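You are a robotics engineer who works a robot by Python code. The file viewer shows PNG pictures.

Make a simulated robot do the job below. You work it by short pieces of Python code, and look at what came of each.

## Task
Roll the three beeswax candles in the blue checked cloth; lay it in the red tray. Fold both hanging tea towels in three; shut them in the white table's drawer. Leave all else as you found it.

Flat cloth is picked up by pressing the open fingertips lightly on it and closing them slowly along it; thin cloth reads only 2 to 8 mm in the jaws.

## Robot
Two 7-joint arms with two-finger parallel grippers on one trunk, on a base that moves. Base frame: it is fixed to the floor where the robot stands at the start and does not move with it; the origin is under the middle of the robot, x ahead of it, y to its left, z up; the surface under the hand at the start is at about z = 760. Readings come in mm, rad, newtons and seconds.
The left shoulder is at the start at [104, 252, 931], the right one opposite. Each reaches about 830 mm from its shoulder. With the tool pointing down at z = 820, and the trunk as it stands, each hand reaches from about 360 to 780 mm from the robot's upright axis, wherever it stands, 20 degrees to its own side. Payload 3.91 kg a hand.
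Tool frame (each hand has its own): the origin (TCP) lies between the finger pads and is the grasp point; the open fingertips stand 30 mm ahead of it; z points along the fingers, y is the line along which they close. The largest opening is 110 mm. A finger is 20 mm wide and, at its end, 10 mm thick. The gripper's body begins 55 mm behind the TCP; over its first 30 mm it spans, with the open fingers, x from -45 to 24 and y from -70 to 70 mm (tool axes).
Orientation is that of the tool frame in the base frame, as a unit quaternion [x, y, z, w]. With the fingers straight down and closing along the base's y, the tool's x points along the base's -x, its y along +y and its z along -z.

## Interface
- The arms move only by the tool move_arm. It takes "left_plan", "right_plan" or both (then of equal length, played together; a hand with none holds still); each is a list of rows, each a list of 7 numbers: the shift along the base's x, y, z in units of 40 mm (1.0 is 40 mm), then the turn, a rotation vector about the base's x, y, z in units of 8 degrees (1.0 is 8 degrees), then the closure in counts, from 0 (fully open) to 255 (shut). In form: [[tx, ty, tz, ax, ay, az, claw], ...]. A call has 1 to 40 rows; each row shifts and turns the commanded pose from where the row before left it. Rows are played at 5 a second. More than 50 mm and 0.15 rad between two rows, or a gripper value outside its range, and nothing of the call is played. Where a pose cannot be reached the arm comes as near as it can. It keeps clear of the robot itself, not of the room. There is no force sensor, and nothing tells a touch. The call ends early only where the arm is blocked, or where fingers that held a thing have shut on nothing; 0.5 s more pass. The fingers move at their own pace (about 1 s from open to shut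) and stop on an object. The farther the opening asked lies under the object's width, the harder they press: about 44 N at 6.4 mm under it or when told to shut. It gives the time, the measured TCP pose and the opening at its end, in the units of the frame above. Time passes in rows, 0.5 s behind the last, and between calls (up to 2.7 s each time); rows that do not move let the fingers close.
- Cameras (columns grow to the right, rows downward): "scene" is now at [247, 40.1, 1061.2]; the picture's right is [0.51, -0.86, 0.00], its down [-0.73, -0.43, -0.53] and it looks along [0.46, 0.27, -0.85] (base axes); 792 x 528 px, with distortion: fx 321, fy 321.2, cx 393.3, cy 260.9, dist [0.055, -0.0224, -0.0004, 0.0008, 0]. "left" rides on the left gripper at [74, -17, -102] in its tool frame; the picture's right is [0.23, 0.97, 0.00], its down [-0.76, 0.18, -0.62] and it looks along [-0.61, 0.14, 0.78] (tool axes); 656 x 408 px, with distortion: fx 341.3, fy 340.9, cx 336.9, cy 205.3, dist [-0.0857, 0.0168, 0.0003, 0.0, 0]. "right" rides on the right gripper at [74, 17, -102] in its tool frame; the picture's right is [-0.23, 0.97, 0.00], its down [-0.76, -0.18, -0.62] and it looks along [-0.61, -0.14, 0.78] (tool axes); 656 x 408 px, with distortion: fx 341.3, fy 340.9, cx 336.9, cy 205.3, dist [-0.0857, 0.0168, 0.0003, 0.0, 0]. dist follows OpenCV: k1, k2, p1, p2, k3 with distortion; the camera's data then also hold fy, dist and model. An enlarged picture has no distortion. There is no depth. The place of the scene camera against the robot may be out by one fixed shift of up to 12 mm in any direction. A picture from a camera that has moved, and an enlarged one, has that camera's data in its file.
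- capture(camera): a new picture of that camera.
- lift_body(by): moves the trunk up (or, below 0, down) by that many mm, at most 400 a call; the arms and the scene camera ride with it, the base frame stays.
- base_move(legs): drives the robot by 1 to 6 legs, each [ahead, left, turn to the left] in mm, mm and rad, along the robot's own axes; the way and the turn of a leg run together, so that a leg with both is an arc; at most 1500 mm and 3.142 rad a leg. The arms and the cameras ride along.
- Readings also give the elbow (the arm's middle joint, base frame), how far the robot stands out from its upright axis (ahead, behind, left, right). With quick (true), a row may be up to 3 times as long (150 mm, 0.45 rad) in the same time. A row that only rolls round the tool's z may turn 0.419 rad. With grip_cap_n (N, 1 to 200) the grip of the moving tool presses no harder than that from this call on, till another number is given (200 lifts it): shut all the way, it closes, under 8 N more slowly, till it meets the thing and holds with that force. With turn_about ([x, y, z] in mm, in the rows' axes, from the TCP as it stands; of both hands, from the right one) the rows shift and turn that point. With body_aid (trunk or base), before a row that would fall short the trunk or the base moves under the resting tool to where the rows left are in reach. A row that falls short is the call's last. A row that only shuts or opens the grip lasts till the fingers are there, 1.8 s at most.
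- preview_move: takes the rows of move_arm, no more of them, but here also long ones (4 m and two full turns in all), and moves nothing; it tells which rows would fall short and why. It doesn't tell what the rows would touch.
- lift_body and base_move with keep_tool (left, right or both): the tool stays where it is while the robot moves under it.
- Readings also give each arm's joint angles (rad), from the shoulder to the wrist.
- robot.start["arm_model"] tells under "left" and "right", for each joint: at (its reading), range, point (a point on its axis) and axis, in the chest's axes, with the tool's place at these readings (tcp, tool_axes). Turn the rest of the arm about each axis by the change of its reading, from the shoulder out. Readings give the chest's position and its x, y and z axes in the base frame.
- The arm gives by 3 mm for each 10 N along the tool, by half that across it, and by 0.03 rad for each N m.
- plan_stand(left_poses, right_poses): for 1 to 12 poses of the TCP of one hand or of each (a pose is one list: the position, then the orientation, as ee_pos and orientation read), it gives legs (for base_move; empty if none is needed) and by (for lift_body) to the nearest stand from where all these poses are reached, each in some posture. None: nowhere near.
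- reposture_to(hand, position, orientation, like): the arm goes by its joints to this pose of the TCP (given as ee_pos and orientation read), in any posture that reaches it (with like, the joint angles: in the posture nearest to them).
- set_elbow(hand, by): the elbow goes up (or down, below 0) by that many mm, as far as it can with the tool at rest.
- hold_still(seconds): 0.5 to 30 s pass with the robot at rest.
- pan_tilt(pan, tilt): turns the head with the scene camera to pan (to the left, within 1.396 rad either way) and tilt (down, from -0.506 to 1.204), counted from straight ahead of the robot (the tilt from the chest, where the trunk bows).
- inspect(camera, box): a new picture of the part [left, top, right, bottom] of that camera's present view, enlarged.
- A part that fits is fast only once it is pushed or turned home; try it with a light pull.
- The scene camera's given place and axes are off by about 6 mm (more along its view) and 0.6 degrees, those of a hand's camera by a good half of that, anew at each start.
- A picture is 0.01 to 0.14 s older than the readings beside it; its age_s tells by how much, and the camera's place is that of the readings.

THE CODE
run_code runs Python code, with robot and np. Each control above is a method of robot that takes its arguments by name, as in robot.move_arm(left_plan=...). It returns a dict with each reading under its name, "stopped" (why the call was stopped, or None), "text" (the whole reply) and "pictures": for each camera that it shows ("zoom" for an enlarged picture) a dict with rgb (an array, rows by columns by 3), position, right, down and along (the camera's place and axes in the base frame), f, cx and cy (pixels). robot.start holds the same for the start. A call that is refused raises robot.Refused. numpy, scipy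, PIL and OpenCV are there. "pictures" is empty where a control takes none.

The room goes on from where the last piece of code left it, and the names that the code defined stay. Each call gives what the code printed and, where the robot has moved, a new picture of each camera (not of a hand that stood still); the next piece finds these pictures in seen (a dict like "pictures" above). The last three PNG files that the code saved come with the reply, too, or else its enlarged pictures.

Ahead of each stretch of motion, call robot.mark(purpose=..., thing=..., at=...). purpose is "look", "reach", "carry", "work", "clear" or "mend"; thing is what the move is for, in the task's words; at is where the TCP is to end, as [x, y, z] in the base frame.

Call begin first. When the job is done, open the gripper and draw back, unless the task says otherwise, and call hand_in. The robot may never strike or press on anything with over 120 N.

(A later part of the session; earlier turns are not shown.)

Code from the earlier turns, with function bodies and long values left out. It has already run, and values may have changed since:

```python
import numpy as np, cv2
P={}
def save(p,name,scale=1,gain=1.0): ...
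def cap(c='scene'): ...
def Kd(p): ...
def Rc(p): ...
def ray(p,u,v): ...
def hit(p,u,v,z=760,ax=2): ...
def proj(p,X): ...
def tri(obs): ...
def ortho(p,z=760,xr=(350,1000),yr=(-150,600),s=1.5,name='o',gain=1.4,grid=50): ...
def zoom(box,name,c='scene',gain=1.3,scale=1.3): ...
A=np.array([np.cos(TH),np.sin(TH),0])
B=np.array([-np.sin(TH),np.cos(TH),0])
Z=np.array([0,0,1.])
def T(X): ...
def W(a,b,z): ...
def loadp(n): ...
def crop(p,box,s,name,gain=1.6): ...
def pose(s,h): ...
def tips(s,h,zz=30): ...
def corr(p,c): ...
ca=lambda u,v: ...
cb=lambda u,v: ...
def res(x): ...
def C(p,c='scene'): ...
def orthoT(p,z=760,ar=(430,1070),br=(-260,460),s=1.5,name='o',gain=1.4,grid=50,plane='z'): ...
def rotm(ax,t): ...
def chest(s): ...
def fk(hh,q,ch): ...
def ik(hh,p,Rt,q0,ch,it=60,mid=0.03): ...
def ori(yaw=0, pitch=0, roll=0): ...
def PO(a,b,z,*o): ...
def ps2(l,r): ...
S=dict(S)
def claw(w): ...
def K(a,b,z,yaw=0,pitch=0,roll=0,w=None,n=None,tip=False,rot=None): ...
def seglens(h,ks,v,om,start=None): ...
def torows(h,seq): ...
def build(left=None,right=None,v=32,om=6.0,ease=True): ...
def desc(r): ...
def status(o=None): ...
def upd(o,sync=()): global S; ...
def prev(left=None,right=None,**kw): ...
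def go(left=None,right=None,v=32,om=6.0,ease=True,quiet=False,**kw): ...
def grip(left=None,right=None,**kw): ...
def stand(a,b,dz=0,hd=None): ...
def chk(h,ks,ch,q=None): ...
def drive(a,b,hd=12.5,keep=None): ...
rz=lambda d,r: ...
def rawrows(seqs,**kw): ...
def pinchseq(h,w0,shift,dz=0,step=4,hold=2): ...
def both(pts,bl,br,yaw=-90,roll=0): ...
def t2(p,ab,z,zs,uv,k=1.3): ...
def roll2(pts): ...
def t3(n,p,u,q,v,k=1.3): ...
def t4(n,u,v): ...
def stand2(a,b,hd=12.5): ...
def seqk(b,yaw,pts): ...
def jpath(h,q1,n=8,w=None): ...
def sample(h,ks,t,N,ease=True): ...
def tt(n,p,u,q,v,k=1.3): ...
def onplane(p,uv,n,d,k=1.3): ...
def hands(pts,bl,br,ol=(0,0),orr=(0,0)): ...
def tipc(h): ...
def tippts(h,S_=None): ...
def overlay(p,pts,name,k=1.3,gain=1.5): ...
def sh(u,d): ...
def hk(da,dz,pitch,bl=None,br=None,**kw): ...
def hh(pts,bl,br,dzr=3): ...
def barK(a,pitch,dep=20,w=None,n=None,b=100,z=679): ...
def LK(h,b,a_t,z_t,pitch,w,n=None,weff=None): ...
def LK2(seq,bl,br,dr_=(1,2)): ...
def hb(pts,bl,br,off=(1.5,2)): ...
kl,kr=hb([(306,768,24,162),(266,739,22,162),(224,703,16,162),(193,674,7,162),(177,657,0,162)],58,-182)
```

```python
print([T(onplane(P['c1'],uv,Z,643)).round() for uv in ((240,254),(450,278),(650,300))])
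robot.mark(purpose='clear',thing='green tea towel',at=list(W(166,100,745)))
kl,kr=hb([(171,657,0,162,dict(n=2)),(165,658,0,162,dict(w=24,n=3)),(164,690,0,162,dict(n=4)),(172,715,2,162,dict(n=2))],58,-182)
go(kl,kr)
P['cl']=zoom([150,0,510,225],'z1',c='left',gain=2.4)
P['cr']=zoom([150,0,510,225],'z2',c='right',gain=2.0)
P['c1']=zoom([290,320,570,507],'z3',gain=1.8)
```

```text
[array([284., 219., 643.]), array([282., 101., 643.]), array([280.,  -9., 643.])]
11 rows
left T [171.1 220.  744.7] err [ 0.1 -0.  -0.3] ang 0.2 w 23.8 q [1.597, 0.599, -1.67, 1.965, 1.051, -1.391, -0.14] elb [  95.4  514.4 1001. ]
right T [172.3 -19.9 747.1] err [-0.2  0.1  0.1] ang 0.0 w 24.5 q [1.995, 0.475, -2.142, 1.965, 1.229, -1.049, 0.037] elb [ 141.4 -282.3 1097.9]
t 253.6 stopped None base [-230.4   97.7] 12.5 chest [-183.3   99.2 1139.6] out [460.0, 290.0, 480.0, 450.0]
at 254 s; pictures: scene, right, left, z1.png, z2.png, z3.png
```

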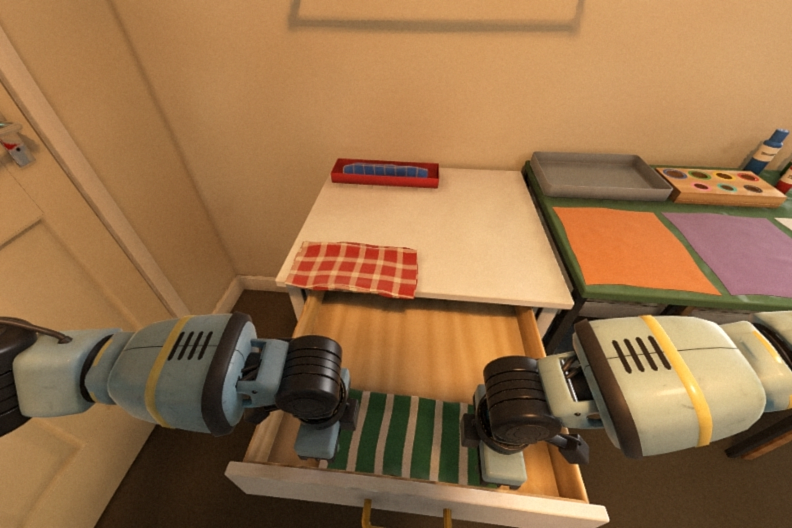

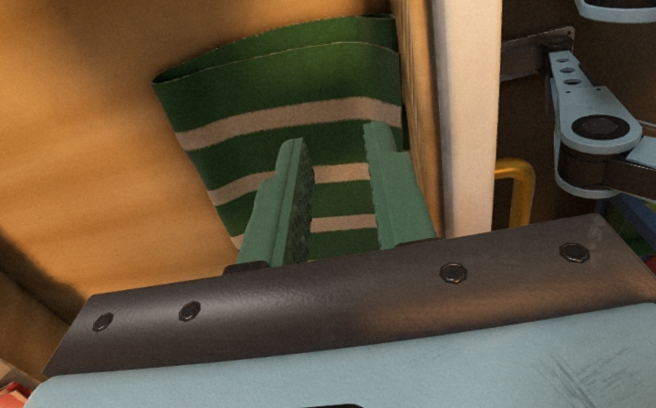

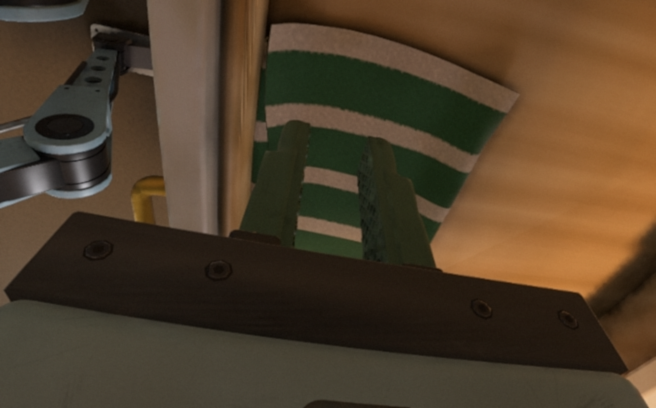

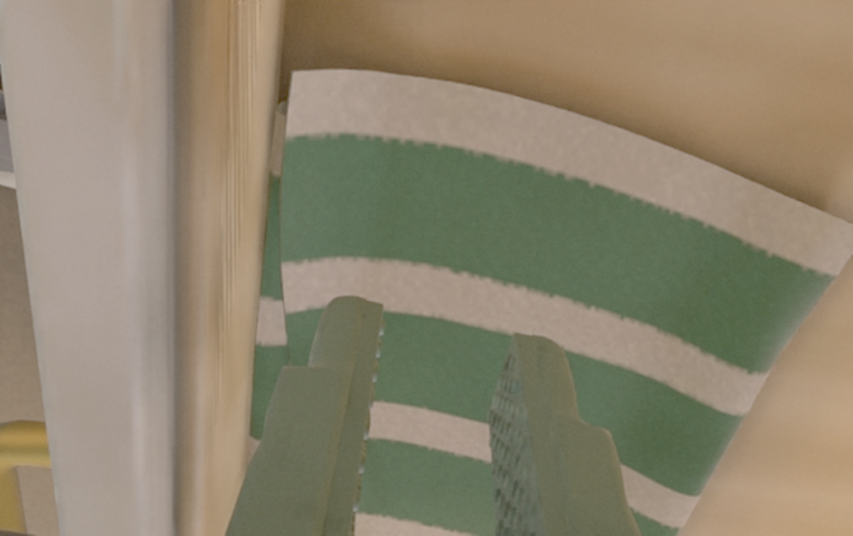

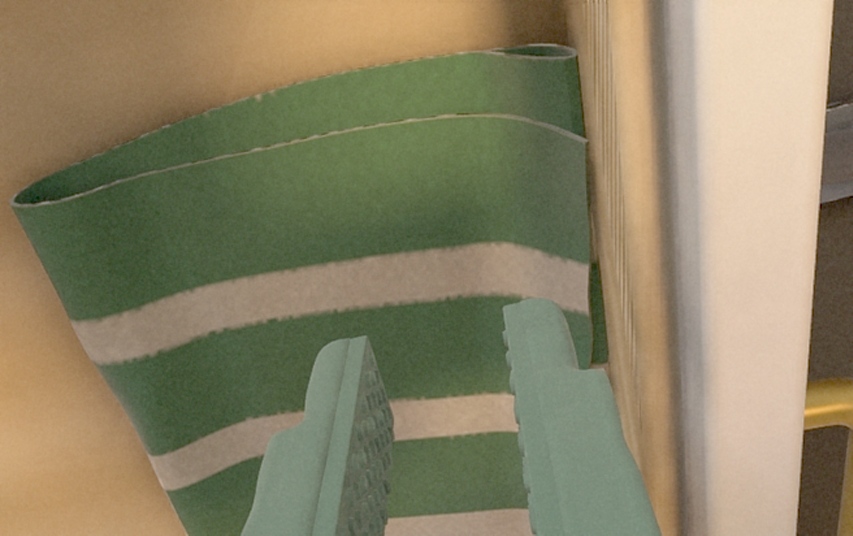

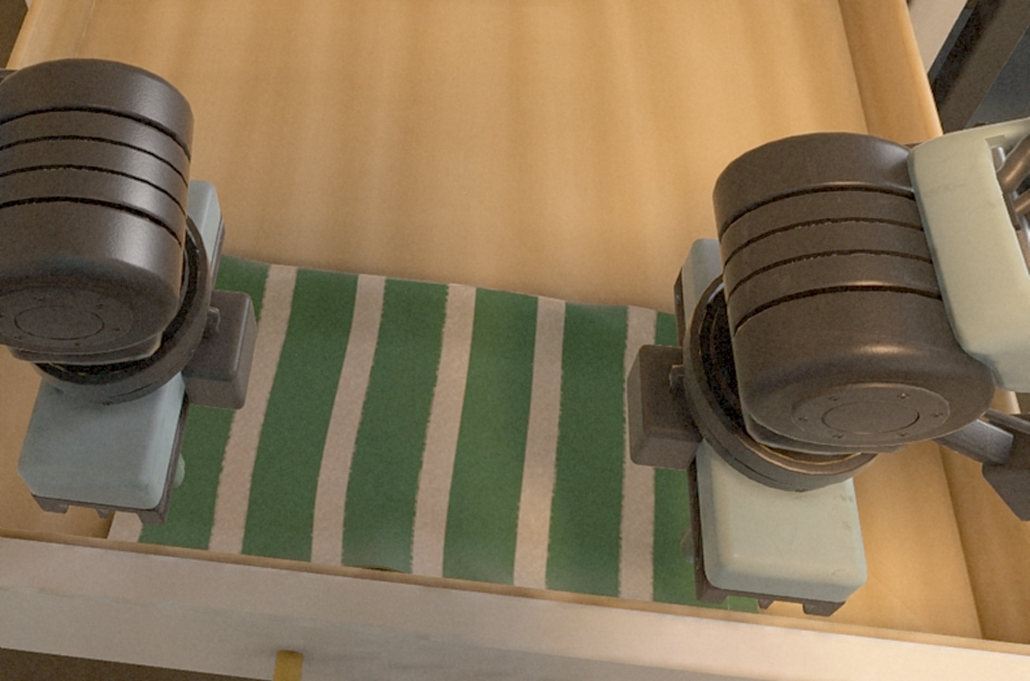

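```python
print('R crease',[T(onplane(P['cr'],(575,52),B,b_)).round() for b_ in (-52,-57,-62)])
print('R top corner',[T(onplane(P['cr'],(587,140),B,b_)).round() for b_ in (-36,-40,-44)])
tt('R top corner',P['cr'],(587,140),P['c1'],(760,612))
print('R prof',[T(onplane(P['cr'],uv,B,-57)).round() for uv in ((12,202),(260,95),(480,52),(540,45),(575,52))])
print('L top',[T(onplane(P['cl'],uv,B,253)).round() for uv in ((293,71),(370,70),(600,122),(850,225))])
print('wall foot',[T(onplane(P['cr'],(572,25),Z,636)).round(),T(onplane(P['cl'],(282,40),Z,636)).round()])
```

```text
R crease [array([135., -52., 624.]), array([137., -57., 651.]), array([139., -62., 678.])]
R top corner [array([136., -36., 645.]), array([137., -40., 659.]), array([138., -44., 673.])]
R top corner [135.9 -43.4 666.6] [8.6, 4.9]
R prof [array([277., -57., 660.]), array([226., -57., 600.]), array([159., -57., 622.]), array([144., -57., 633.]), array([137., -57., 651.])]
L top [array([132., 253., 651.]), array([148., 253., 630.]), array([210., 253., 624.]), array([264., 253., 670.])]
wall foot [array([136., -60., 636.]), array([127., 256., 636.])]
at 254 s; pictures: none, as the robot has not moved
```

```python
robot.mark(purpose='reach',thing='red tea towel',at=list(W(393,254,776)))
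kl=[K(235,245,775,-90,18,tip=True,w=40),K(345,335,785,-90,48,tip=True,w=54),K(420,368,765,-90,64,tip=True)]
kr=[K(236,10,777,90,18,tip=True,w=40),K(346,105,787,90,48,tip=True,w=54),K(421,139,767,90,64,tip=True)]
ch=chest(S); chk('left',kl,ch); chk('right',kr,ch)
print(prev(kl,kr))
go(kl,kr,v=34,om=7)
P['pl']=zoom([200,0,460,162],'z1',c='left',gain=2.3)
P['pr']=zoom([220,0,480,162],'z2',c='right',gain=2.0)
P['ps']=zoom([260,220,450,346],'z3',gain=1.6)
```

```text
left [225.7 245.  803.5] e 0.0 0.00 [ 1.7   0.69 -1.65  2.07  0.87 -1.4  -0.11] elb [  92.4  540.3 1034.1]
left [322.7 335.  805.1] e 0.0 0.00 [ 1.61  0.9  -1.67  1.99  0.25 -1.09 -0.05] elb [  42.3  592.6 1029.8]
left [393.  368.  778.2] e 0.0 0.00 [ 1.47  0.83 -1.6   1.68 -0.2  -0.86  0.16] elb [ 38.8 577.7 994.2]
right [226.7  10.  805.5] e 0.0 0.00 [ 2.07  0.43 -2.06  2.    1.03 -1.16  0.18] elb [ 149.  -266.3 1122.6]
right [323.7 105.  807.1] e 0.0 0.00 [ 1.95  0.12 -2.06  1.67  0.52 -1.28  0.4 ] elb [ 165.4 -165.  1082.9]
right [394.  139.  780.2] e 0.1 0.00 [ 1.78 -0.04 -2.08  1.25  0.19 -1.2   0.45] elb [ 150.1 -112.  1027.6]
11 rows: every row is in reach
None
10 rows
left T [392.7 368.4 779. ] err [-0.4  0.4  0.8] ang 0.3 w 52.6 q [1.491, 0.834, -1.641, 1.679, -0.204, -0.855, 0.182] elb [ 40.9 577.7 999.9]
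right T [393.6 139.2 781.1] err [-0.5  0.2  0.9] ang 0.1 w 52.6 q [1.84, -0.086, -2.19, 1.248, 0.271, -1.187, 0.539] elb [ 153.2  -99.6 1046. ]
t 256.2 stopped None base [-230.4   97.7] 12.5 chest [-183.6   99.  1140.2] out [670.0, 290.0, 550.0, 310.0]
at 256 s; pictures: scene, right, left, z1.png, z2.png, z3.png
```

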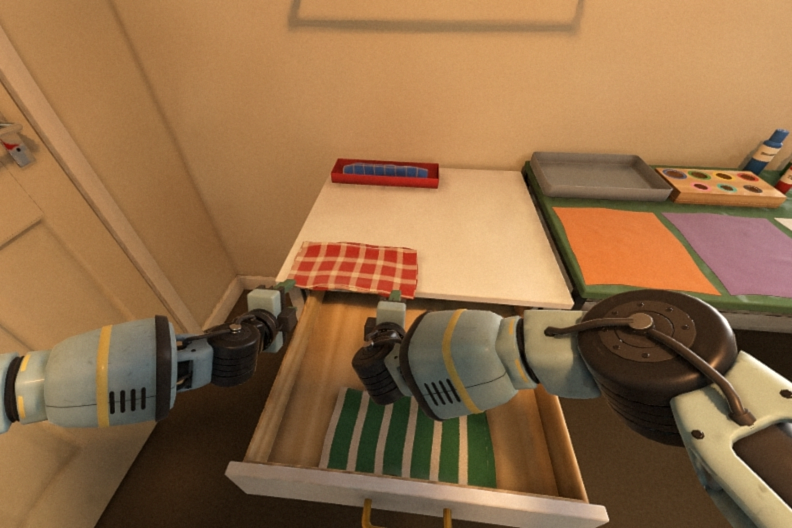

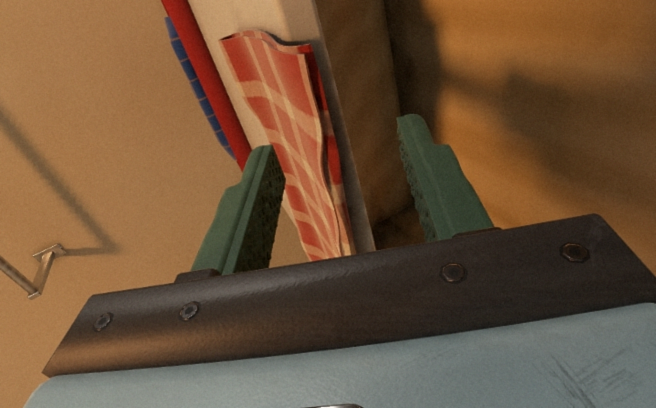

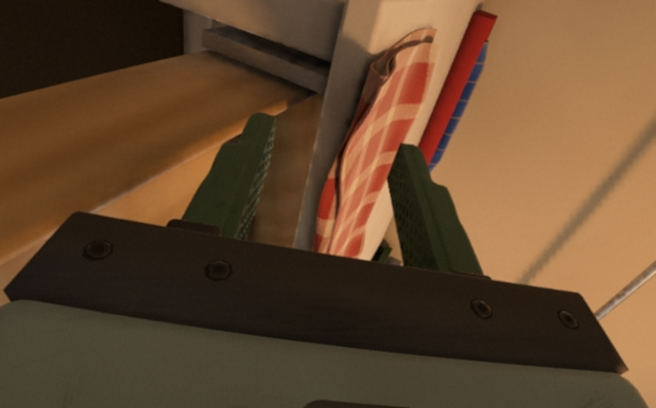

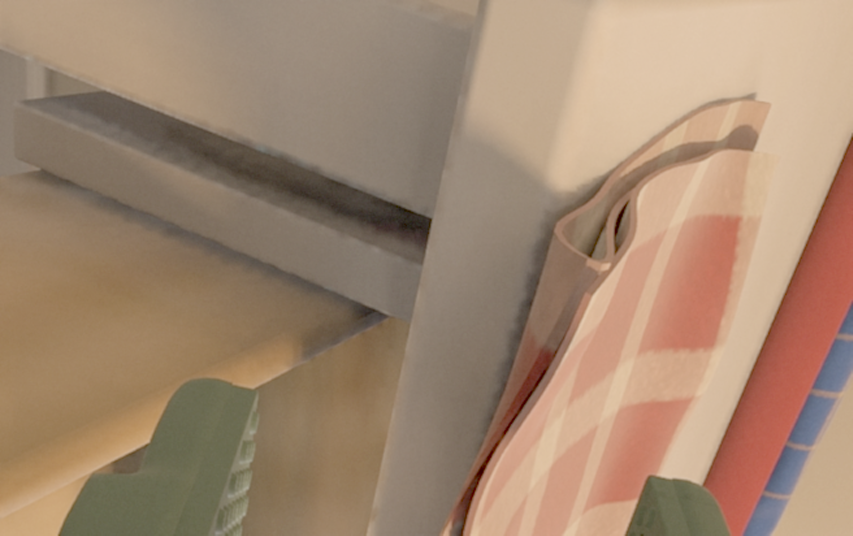

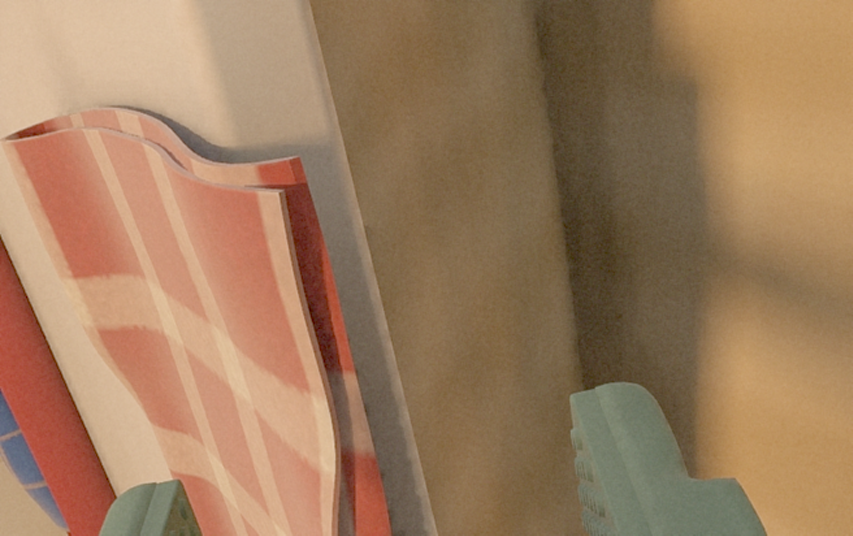

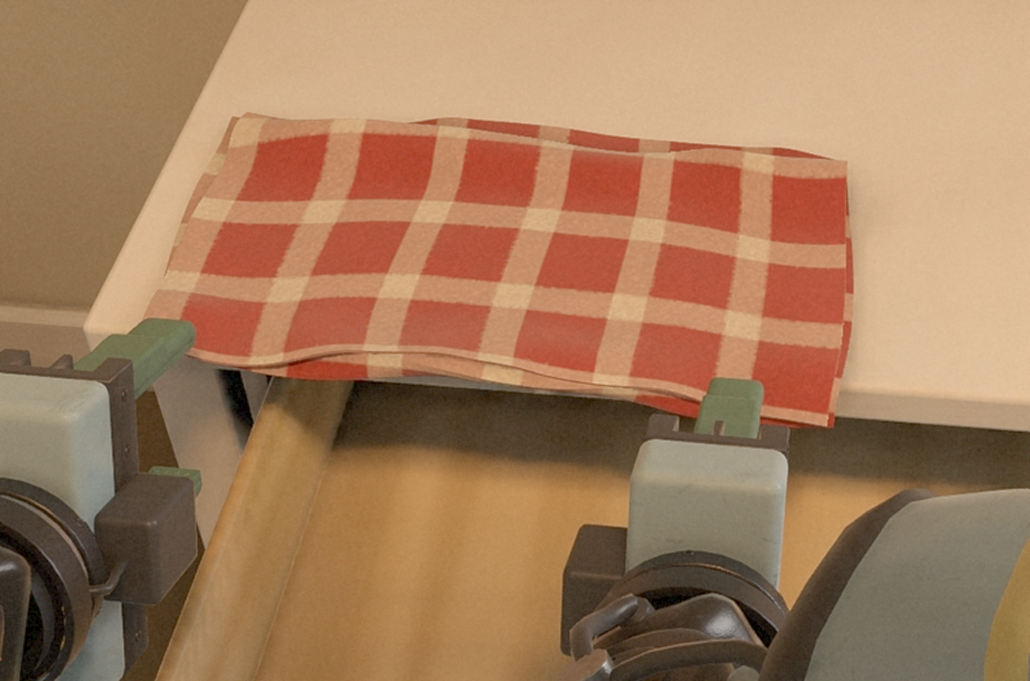

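```python
kl,kr=LK2([(438,737,65,54),(463,734,65,54)],368,139,dr_=(1.5,2))
go(kl,kr,v=14)
P['pl2']=zoom([200,20,460,182],'z1',c='left',gain=2.3)
P['pr2']=zoom([220,20,480,182],'z2',c='right',gain=2.0)
```

```text
4 rows
left T [446.7 367.5 771.3] err [-0.5 -0.5  0.2] ang 0.2 w 52.6 q [1.515, 0.717, -1.618, 1.438, -0.19, -0.73, 0.175] elb [ 66.1 547.8 991.1]
right T [448.6 139.5 773.3] err [-0.1  0.5  0.2] ang 0.2 w 52.6 q [1.754, -0.133, -2.119, 0.941, 0.232, -0.993, 0.429] elb [ 142.4  -83.  1020. ]
t 257.6 stopped None base [-230.4   97.7] 12.5 chest [-183.4   99.2 1139.5] out [720.0, 290.0, 520.0, 310.0]
at 258 s; pictures: scene, right, left, z1.png, z2.png
```

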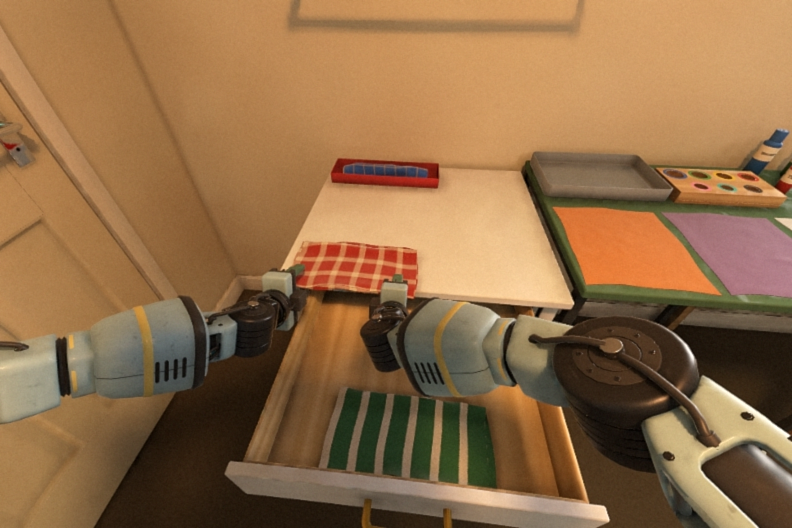

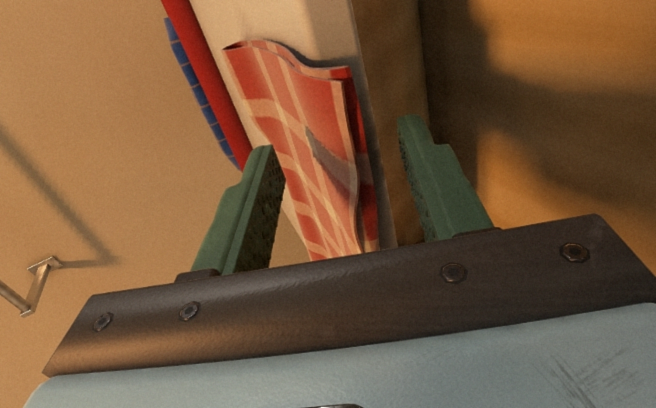

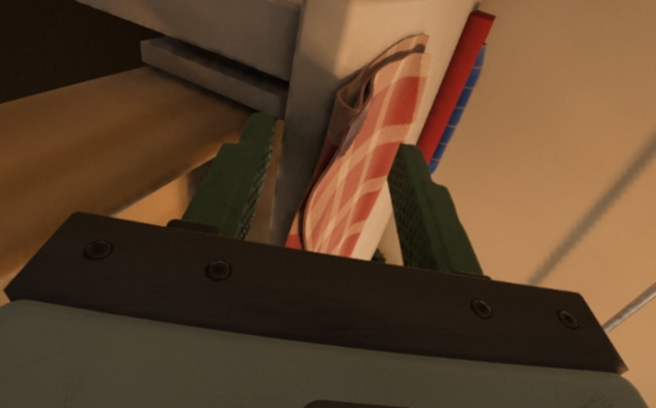

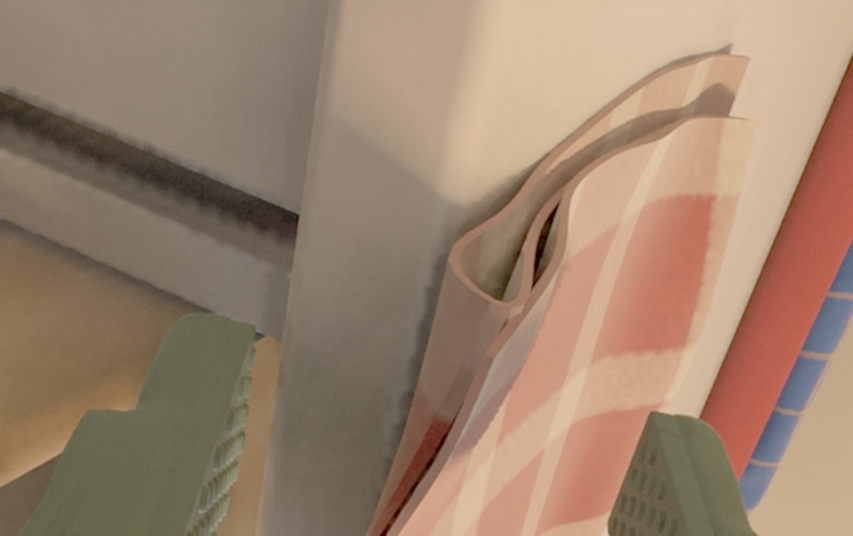

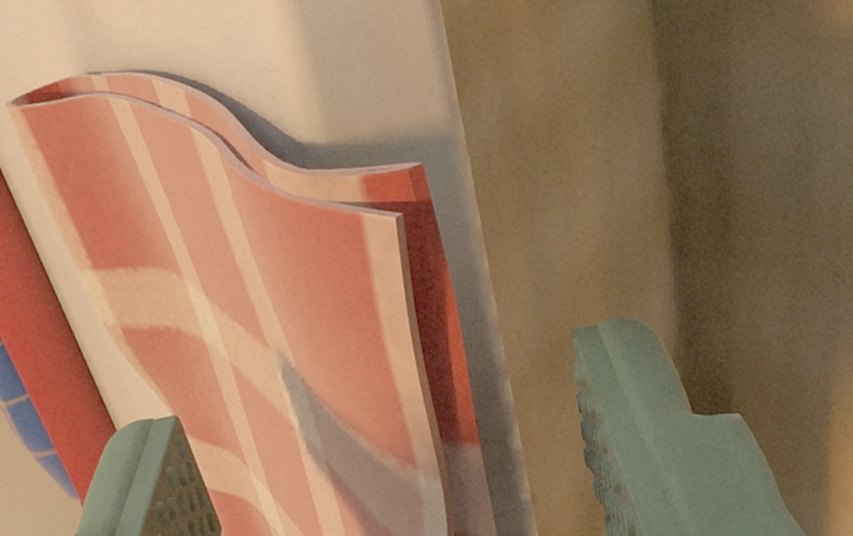

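```python
tt('L crease low',P['pl'],(556,228),P['pl2'],(452,250))
tt('L top corner',P['pl'],(588,293),P['pl2'],(487,353))
tt('L crease s1',P['pl'],(527,345),P['pl2'],(418,402))
tt('L spacer corner',P['pl'],(14,102),P['pl2'],(-200,50)) if False else None
tt('R crease',P['pr'],(299,157),P['pr2'],(421,163))
tt('R top corner',P['pr'],(284,191),P['pr2'],(402,214))
tt('R crease s',P['pr'],(355,372),P['pr2'],(478,443))
def line_az(obs):
    M=[];y=[]
    for p_,uv in obs:
        c0=T(p_['position']); X1=T(onplane(p_,uv,A,600)); d_=X1-c0
        n_=np.array([-d_[2],d_[0]]); n_/=np.linalg.norm(n_)
        M.append(n_); y.append(n_@c0[[0,2]])
    return np.linalg.lstsq(np.array(M),np.array(y),rcond=None)[0].round(1)
print('L lower edge',line_az([(P['pl'],(430,215)),(P['pl'],(372,520)),(P['pl2'],(300,215)),(P['pl2'],(258,520))]))
print('R lower edge',line_az([(P['pr'],(345,160)),(P['pr'],(436,520)),(P['pr2'],(468,150)),(P['pr2'],(535,520))]))
for nm,p_,uv in (('L',P['pl2'],(465,150)),('L',P['pl2'],(300,215)),('R',P['pr2'],(312,100)),('R',P['pr2'],(468,150))):
    print(nm,[T(onplane(p_,uv,A,a_)).round(1) for a_ in (466,470,474)])
```

```text
L crease low [466.7 395.6 754.3] [0.5, 0.7]
L top corner [449.6 393.2 767. ] [0.3, 0.4]
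L crease s1 [461.4 378.  756.5] [0.8, 1.1]
R crease [461.1 100.6 752.7] [0.5, 0.6]
R top corner [456.4 103.3 758.1] [0.1, 0.2]
R crease s [458.8 134.5 753.8] [0.1, 0.1]
L lower edge [471.1 731.1]
R lower edge [477.4 739. ]
L [array([466. , 407.2, 753.2]), array([470. , 406. , 751.7]), array([474. , 404.8, 750.1])]
L [array([466. , 392.8, 733.7]), array([470. , 391.2, 731.6]), array([474. , 389.5, 729.4])]
R [array([466. ,  91.8, 761.3]), array([470. ,  92.7, 759.9]), array([474. ,  93.6, 758.6])]
R [array([466. , 102.6, 744.6]), array([470. , 103.9, 742.6]), array([474. , 105.2, 740.7])]
at 258 s; pictures: none, as the robot has not moved
```

```python
kl=[LK('left',368,468,741,65,48,n=2),LK('left',368,468,753,65,36,n=3),LK('left',368,469,756.5,65,0,n=6,weff=4)]
kr=[LK('right',139,472,744,65,48,n=2),LK('right',139,472.5,758.5,65,36,n=3),LK('right',139,473.5,762,65,0,n=6,weff=4)]
go(kl,kr,grip_cap_n=40)
P['pl3']=zoom([220,20,440,157],'z1',c='left',gain=2.3)
P['pr3']=zoom([220,20,440,157],'z2',c='right',gain=2.0)
```

```text
11 rows
left T [442.3 368.1 776.8] err [-0.4  0.1  5.8] ang 0.8 w 3.2 q [1.518, 0.73, -1.63, 1.464, -0.211, -0.75, 0.199] elb [ 64.9 550.9 994. ]
right T [446.7 139.6 778.7] err [-0.4  0.6  2.2] ang 0.6 w 3.2 q [1.754, -0.127, -2.11, 0.96, 0.215, -1.012, 0.429] elb [ 143.   -84.9 1022.1]
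t 260.3 stopped None base [-230.3   97.7] 12.5 chest [-184.6   98.6 1140.1] out [710.0, 290.0, 520.0, 310.0]
at 260 s; pictures: scene, right, left, z1.png, z2.png
```

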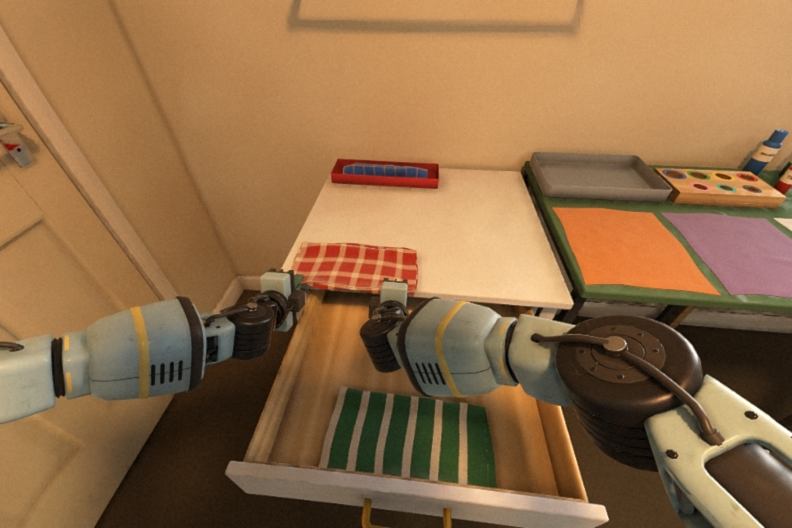

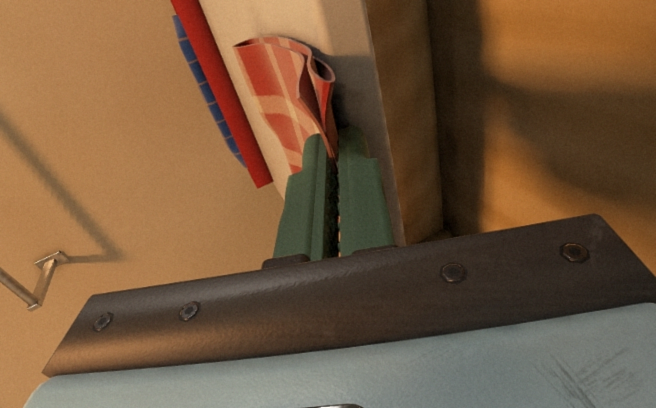

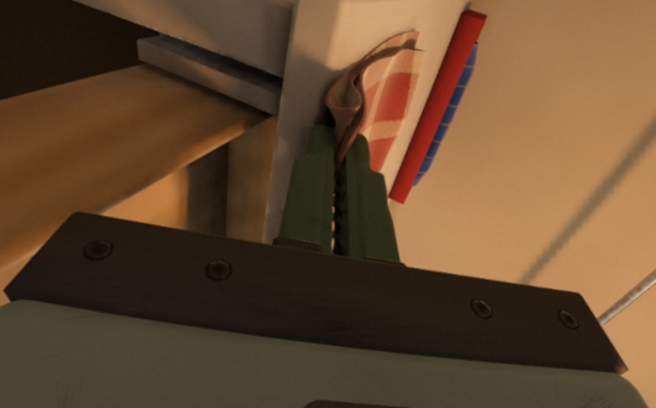

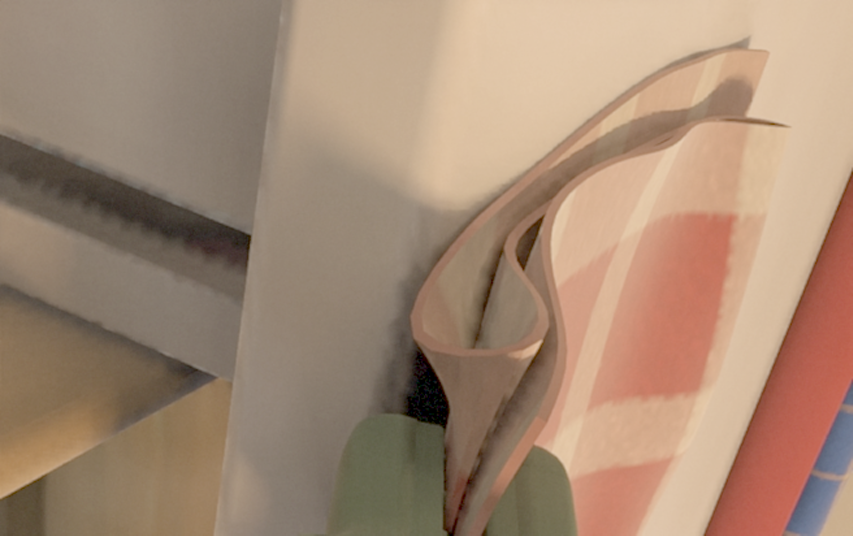

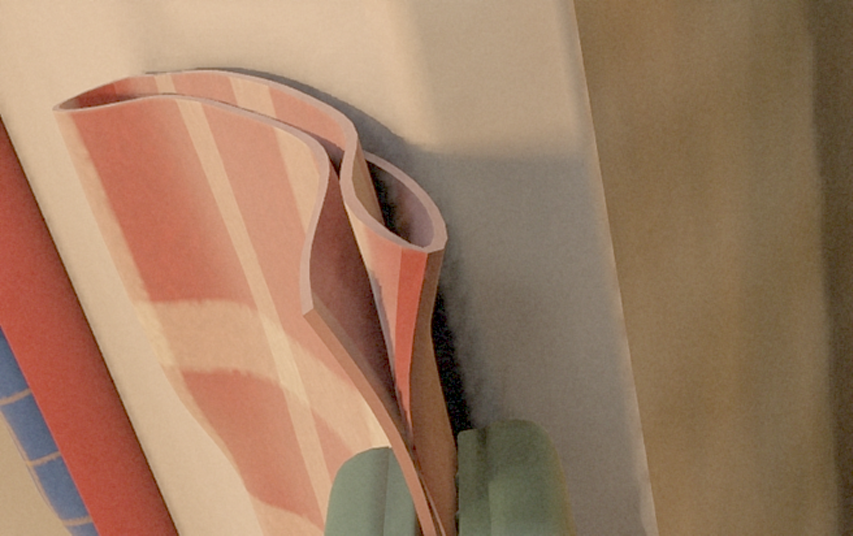

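```python
robot.mark(purpose='carry',thing='red tea towel',at=list(W(301,100,676)))
OFF=(4,3)
kl,kr=hb([(474,830,55,0),(466,905,44,0),(425,905,38,-45),(425,850,35,-135),(440,800,35,-153)],368,139,off=OFF)
d1,d2=hb([(445,771,35,-153),(408,742,38,-153),(368,706,42,-153),(337,676,45,-153),(322,656,45,-153)],368,139,off=OFF)
ch=chest(S); chk('left',kl+d1,ch); chk('right',kr+d2,ch)
print(prev(kl+d1,kr+d2))
go(kl,kr,v=24,om=6)
P['cl']=zoom([200,0,420,137],'z1',c='left',gain=2.4)
P['cr']=zoom([260,0,480,137],'z2',c='right',gain=2.0)
P['c1']=zoom([300,240,570,420],'z3',gain=1.8)
```

```text
left [449.4 368.  847.2] e 0.0 0.00 [ 1.77  0.78 -1.7   1.58  0.34 -0.8  -0.15] elb [  78.7  564.8 1057.7]
left [445.2 368.  926.6] e 0.0 0.00 [ 2.    0.8  -1.71  1.62  0.85 -0.94 -0.47] elb [  85.2  569.2 1116.2]
left [406.5 323.  928.6] e 0.0 0.00 [ 2.01  0.76 -1.68  1.73  0.92 -1.11 -0.41] elb [  94.2  558.5 1118.9]
left [407.8 233.  874.6] e 0.0 0.00 [ 1.92  0.51 -1.69  1.59  0.86 -1.16 -0.3 ] elb [ 134.5  487.8 1087.9]
left [422.8 215.  824.6] e 0.0 0.00 [ 1.82  0.42 -1.69  1.43  0.79 -1.08 -0.3 ] elb [ 140.5  458.4 1057.5]
left [427.8 215.  795.6] e 0.0 0.00 [ 1.77  0.39 -1.69  1.36  0.75 -1.04 -0.31] elb [ 138.6  449.6 1039.2]
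left [389.5 215.  765.6] e 0.0 0.00 [ 1.69  0.44 -1.71  1.51  0.56 -1.07 -0.15] elb [ 124.9  466.3 1016.8]
left [347.9 215.  728.3] e 0.0 0.00 [ 1.57  0.47 -1.74  1.61  0.32 -1.11  0.01] elb [106.2 476.8 986. ]
left [315.8 215.  697.2] e 0.0 0.00 [ 1.47  0.49 -1.75  1.65  0.13 -1.14  0.11] elb [ 88.1 480.3 958.7]
left [300.8 215.  677.2] e 0.0 0.00 [ 1.41  0.48 -1.75  1.64  0.07 -1.14  0.12] elb [ 77.7 479.5 943.6]
right [453.4 139.  850.2] e 0.0 0.00 [ 1.91 -0.04 -1.94  1.11  0.53 -1.04  0.12] elb [ 160.1 -112.5 1073.6]
right [449.2 139.  929.6] e 0.0 0.00 [ 2.04  0.   -1.78  1.16  0.88 -1.14 -0.17] elb [ 166.2 -124.2 1123.1]
right [410.5  94.  931.6] e 0.0 0.00 [ 2.06  0.18 -1.74  1.42  0.94 -1.24 -0.16] elb [ 166.3 -183.  1129.7]
right [411.8   4.  877.6] e 0.0 0.00 [ 1.98  0.4  -1.77  1.52  0.91 -1.14 -0.23] elb [ 150.4 -255.3 1102.8]
right [426.8 -14.  827.6] e 0.0 0.00 [ 1.88  0.4  -1.77  1.42  0.84 -1.05 -0.27] elb [ 146.4 -254.8 1072.1]
right [431.8 -14.  798.6] e 0.0 0.00 [ 1.82  0.37 -1.76  1.34  0.8  -1.   -0.28] elb [ 144.6 -246.3 1052. ]
right [393.5 -14.  768.6] e 0.0 0.00 [ 1.74  0.42 -1.78  1.49  0.59 -1.04 -0.11] elb [ 132.3 -263.2 1029.6]
right [351.9 -14.  731.3] e 0.0 0.00 [ 1.63  0.46 -1.8   1.6   0.35 -1.09  0.05] elb [ 115.3 -273.9  997.9]
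right [319.8 -14.  700.2] e 0.0 0.00 [ 1.52  0.47 -1.81  1.64  0.16 -1.13  0.14] elb [  98.2 -277.7  969.2]
right [304.8 -14.  680.2] e 0.0 0.00 [ 1.46  0.47 -1.8   1.63  0.1  -1.14  0.16] elb [  87.8 -277.2  953.1]
19 rows: every row is in reach
None
16 rows
left T [422.5 214.5 824.7] err [-0.2 -0.5  0.1] ang 0.2 w 3.2 q [1.871, 0.41, -1.768, 1.442, 0.824, -1.049, -0.257] elb [ 144.5  457.7 1070.1]
right T [427.3 -13.5 827.5] err [ 0.5  0.5 -0.1] ang 0.5 w 2.9 q [1.986, 0.368, -1.941, 1.421, 0.913, -0.962, -0.187] elb [ 154.3 -246.1 1100.9]
t 263.9 stopped None base [-230.4   97.7] 12.5 chest [-183.6   99.1 1140.4] out [680.0, 290.0, 430.0, 420.0]
at 265 s; pictures: scene, right, left, z1.png, z2.png, z3.png
```

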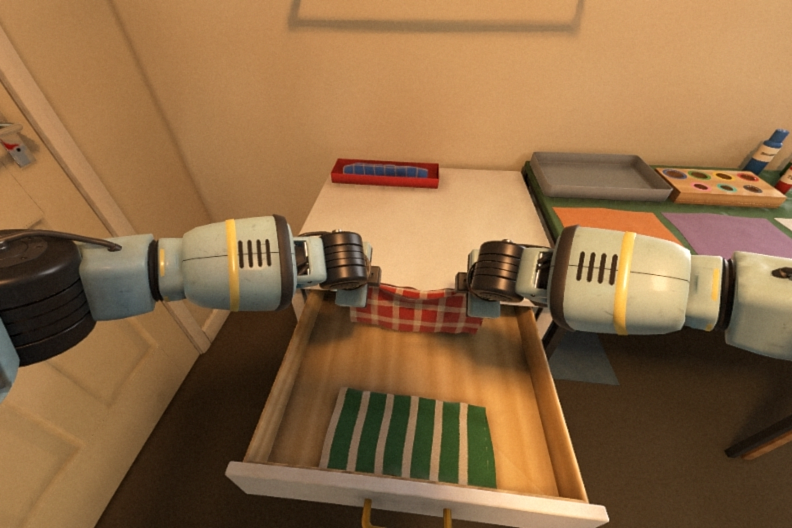

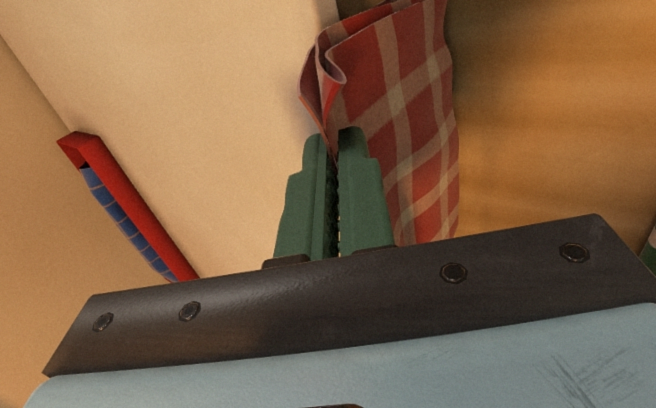

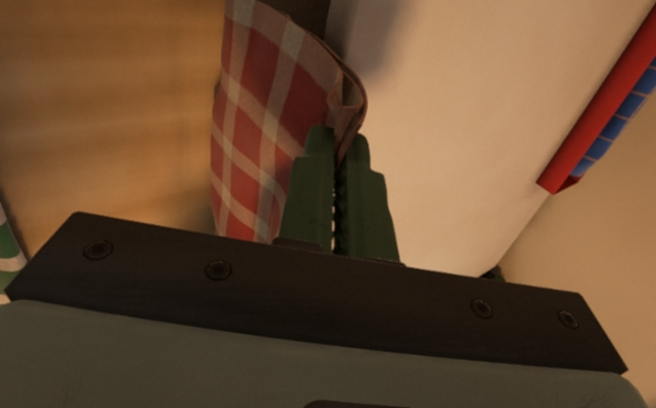

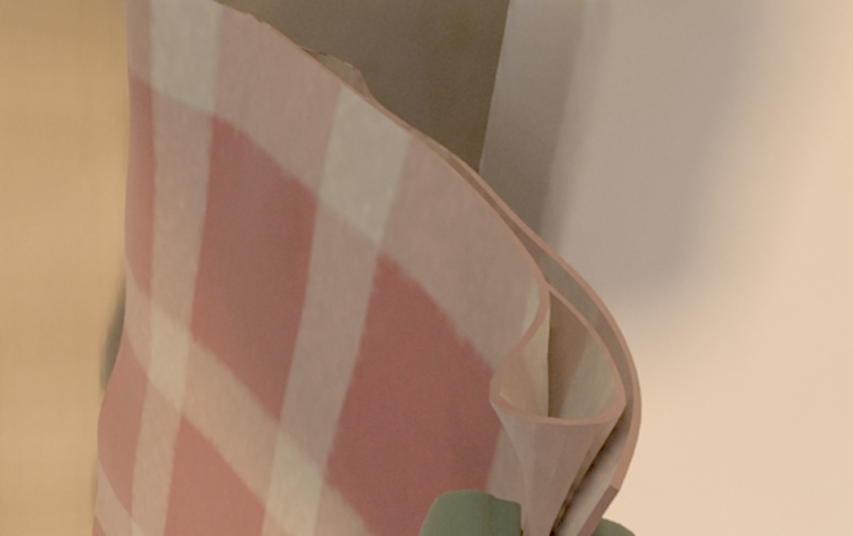

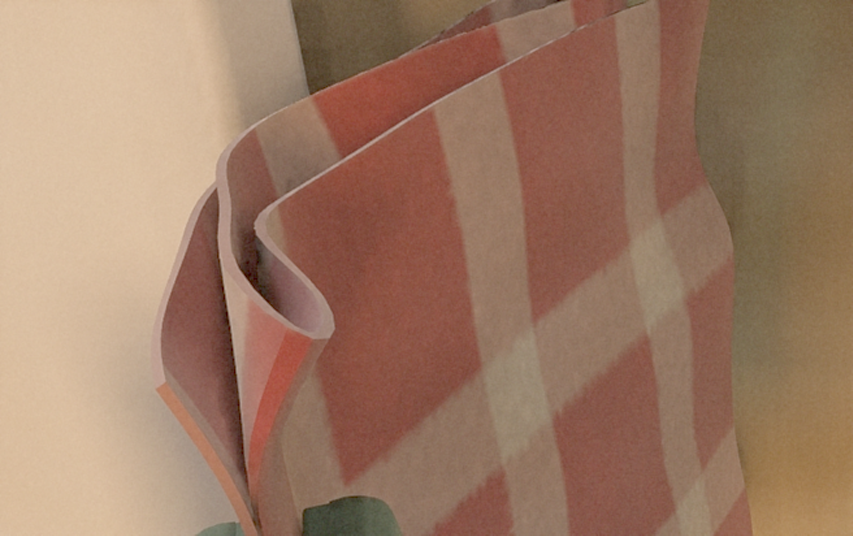

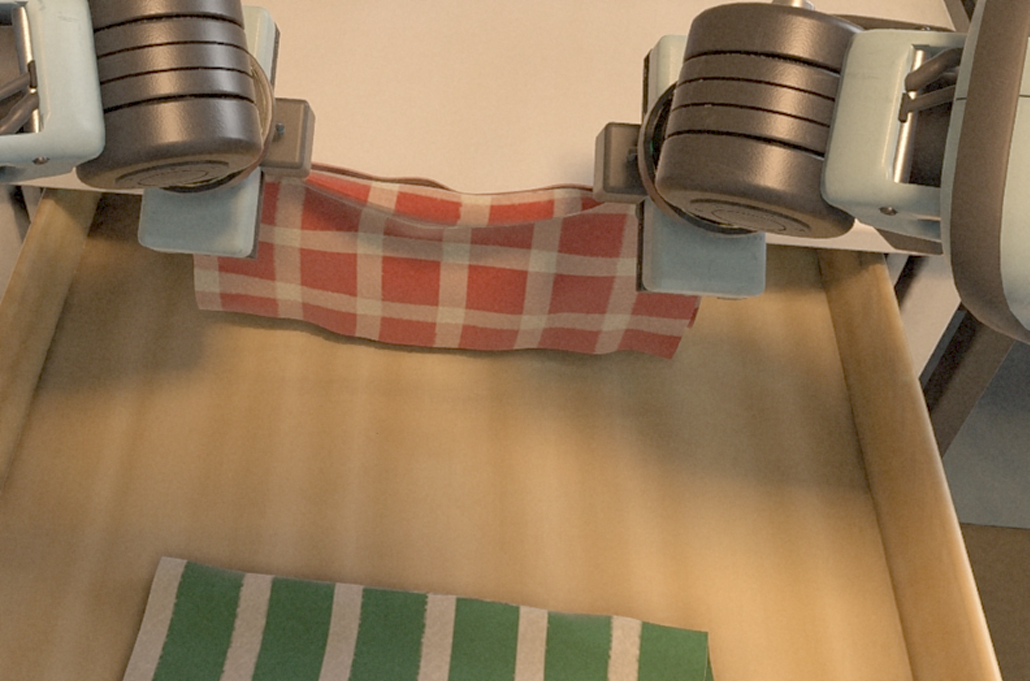

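```python
for z_ in (645,655,665):
    print(z_,[T(onplane(P['c1'],uv,Z,z_)).round() for uv in ((199,308),(310,323),(400,343),(490,351),(620,350),(672,358))])
print('green far',[T(onplane(P['c1'],uv,Z,644)).round() for uv in ((162,557),(430,594),(707,632))])
for z_ in (650,660,670):
    print(z_,T(onplane(P['cl'],(128,70),Z,z_)).round(),T(onplane(P['cl'],(100,420),Z,z_)).round(),T(onplane(P['cr'],(708,185),Z,z_)).round(),T(onplane(P['cr'],(737,440),Z,z_)).round())
tt('R s',P['cr'],(708,185),P['c1'],(615,350))
tt('L s',P['cl'],(128,70),P['c1'],(219,310))
```

```text
645 [array([449., 260., 645.]), array([445., 187., 645.]), array([435., 128., 645.]), array([435.,  72., 645.]), array([444., -10., 645.]), array([441., -42., 645.])]
655 [array([442., 258., 655.]), array([438., 186., 655.]), array([428., 128., 655.]), array([428.,  72., 655.]), array([437.,  -8., 655.]), array([434., -40., 655.])]
665 [array([435., 255., 665.]), array([430., 184., 665.]), array([421., 128., 665.]), array([421.,  73., 665.]), array([430.,  -6., 665.]), array([427., -37., 665.])]
green far [array([283., 248., 644.]), array([277., 100., 644.]), array([271., -46., 644.])]
650 [447. 233. 650.] [443. 166. 650.] [453. -12. 650.] [448.  41. 650.]
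660 [443. 236. 660.] [439. 171. 660.] [449. -15. 660.] [444.  36. 660.]
670 [439. 238. 670.] [435. 176. 670.] [445. -18. 670.] [440.  31. 670.]
R s [457.2  -7.9 630.5] [14.5, 4.2]
L s [435.8 240.1 668.9] [21.3, 4.9]
at 265 s; pictures: none, as the robot has not moved
```

```python
kl,kr=hb([(449,789,35,-153,dict(n=2)),(413,752,38,-153),(374,713,42,-153),(341,679,45,-153),(320,657,45,-153)],368,139,off=(3,2))
go(kl,kr,v=17,om=6)
P['cl']=zoom([150,0,510,225],'z1',c='left',gain=2.4)
P['cr']=zoom([150,0,510,225],'z2',c='right',gain=2.0)
P['c1']=zoom([290,270,570,457],'z3',gain=1.8)
```

```text
14 rows
left T [298.6 215.1 678.5] err [-0.2  0.1  0.3] ang 0.1 w 3.2 q [1.539, 0.457, -1.923, 1.655, 0.122, -1.138, 0.262] elb [101.  473.2 969.9]
right T [301.7 -13.6 680.2] err [-0.1  0.4 -0. ] ang 0.2 w 2.9 q [1.651, 0.405, -2.073, 1.648, 0.175, -1.124, 0.384] elb [ 120.6 -259.4  995. ]
t 268.5 stopped None base [-230.3   97.7] 12.5 chest [-183.    98.9 1139.7] out [560.0, 290.0, 440.0, 430.0]
at 269 s; pictures: scene, right, left, z1.png, z2.png, z3.png
```

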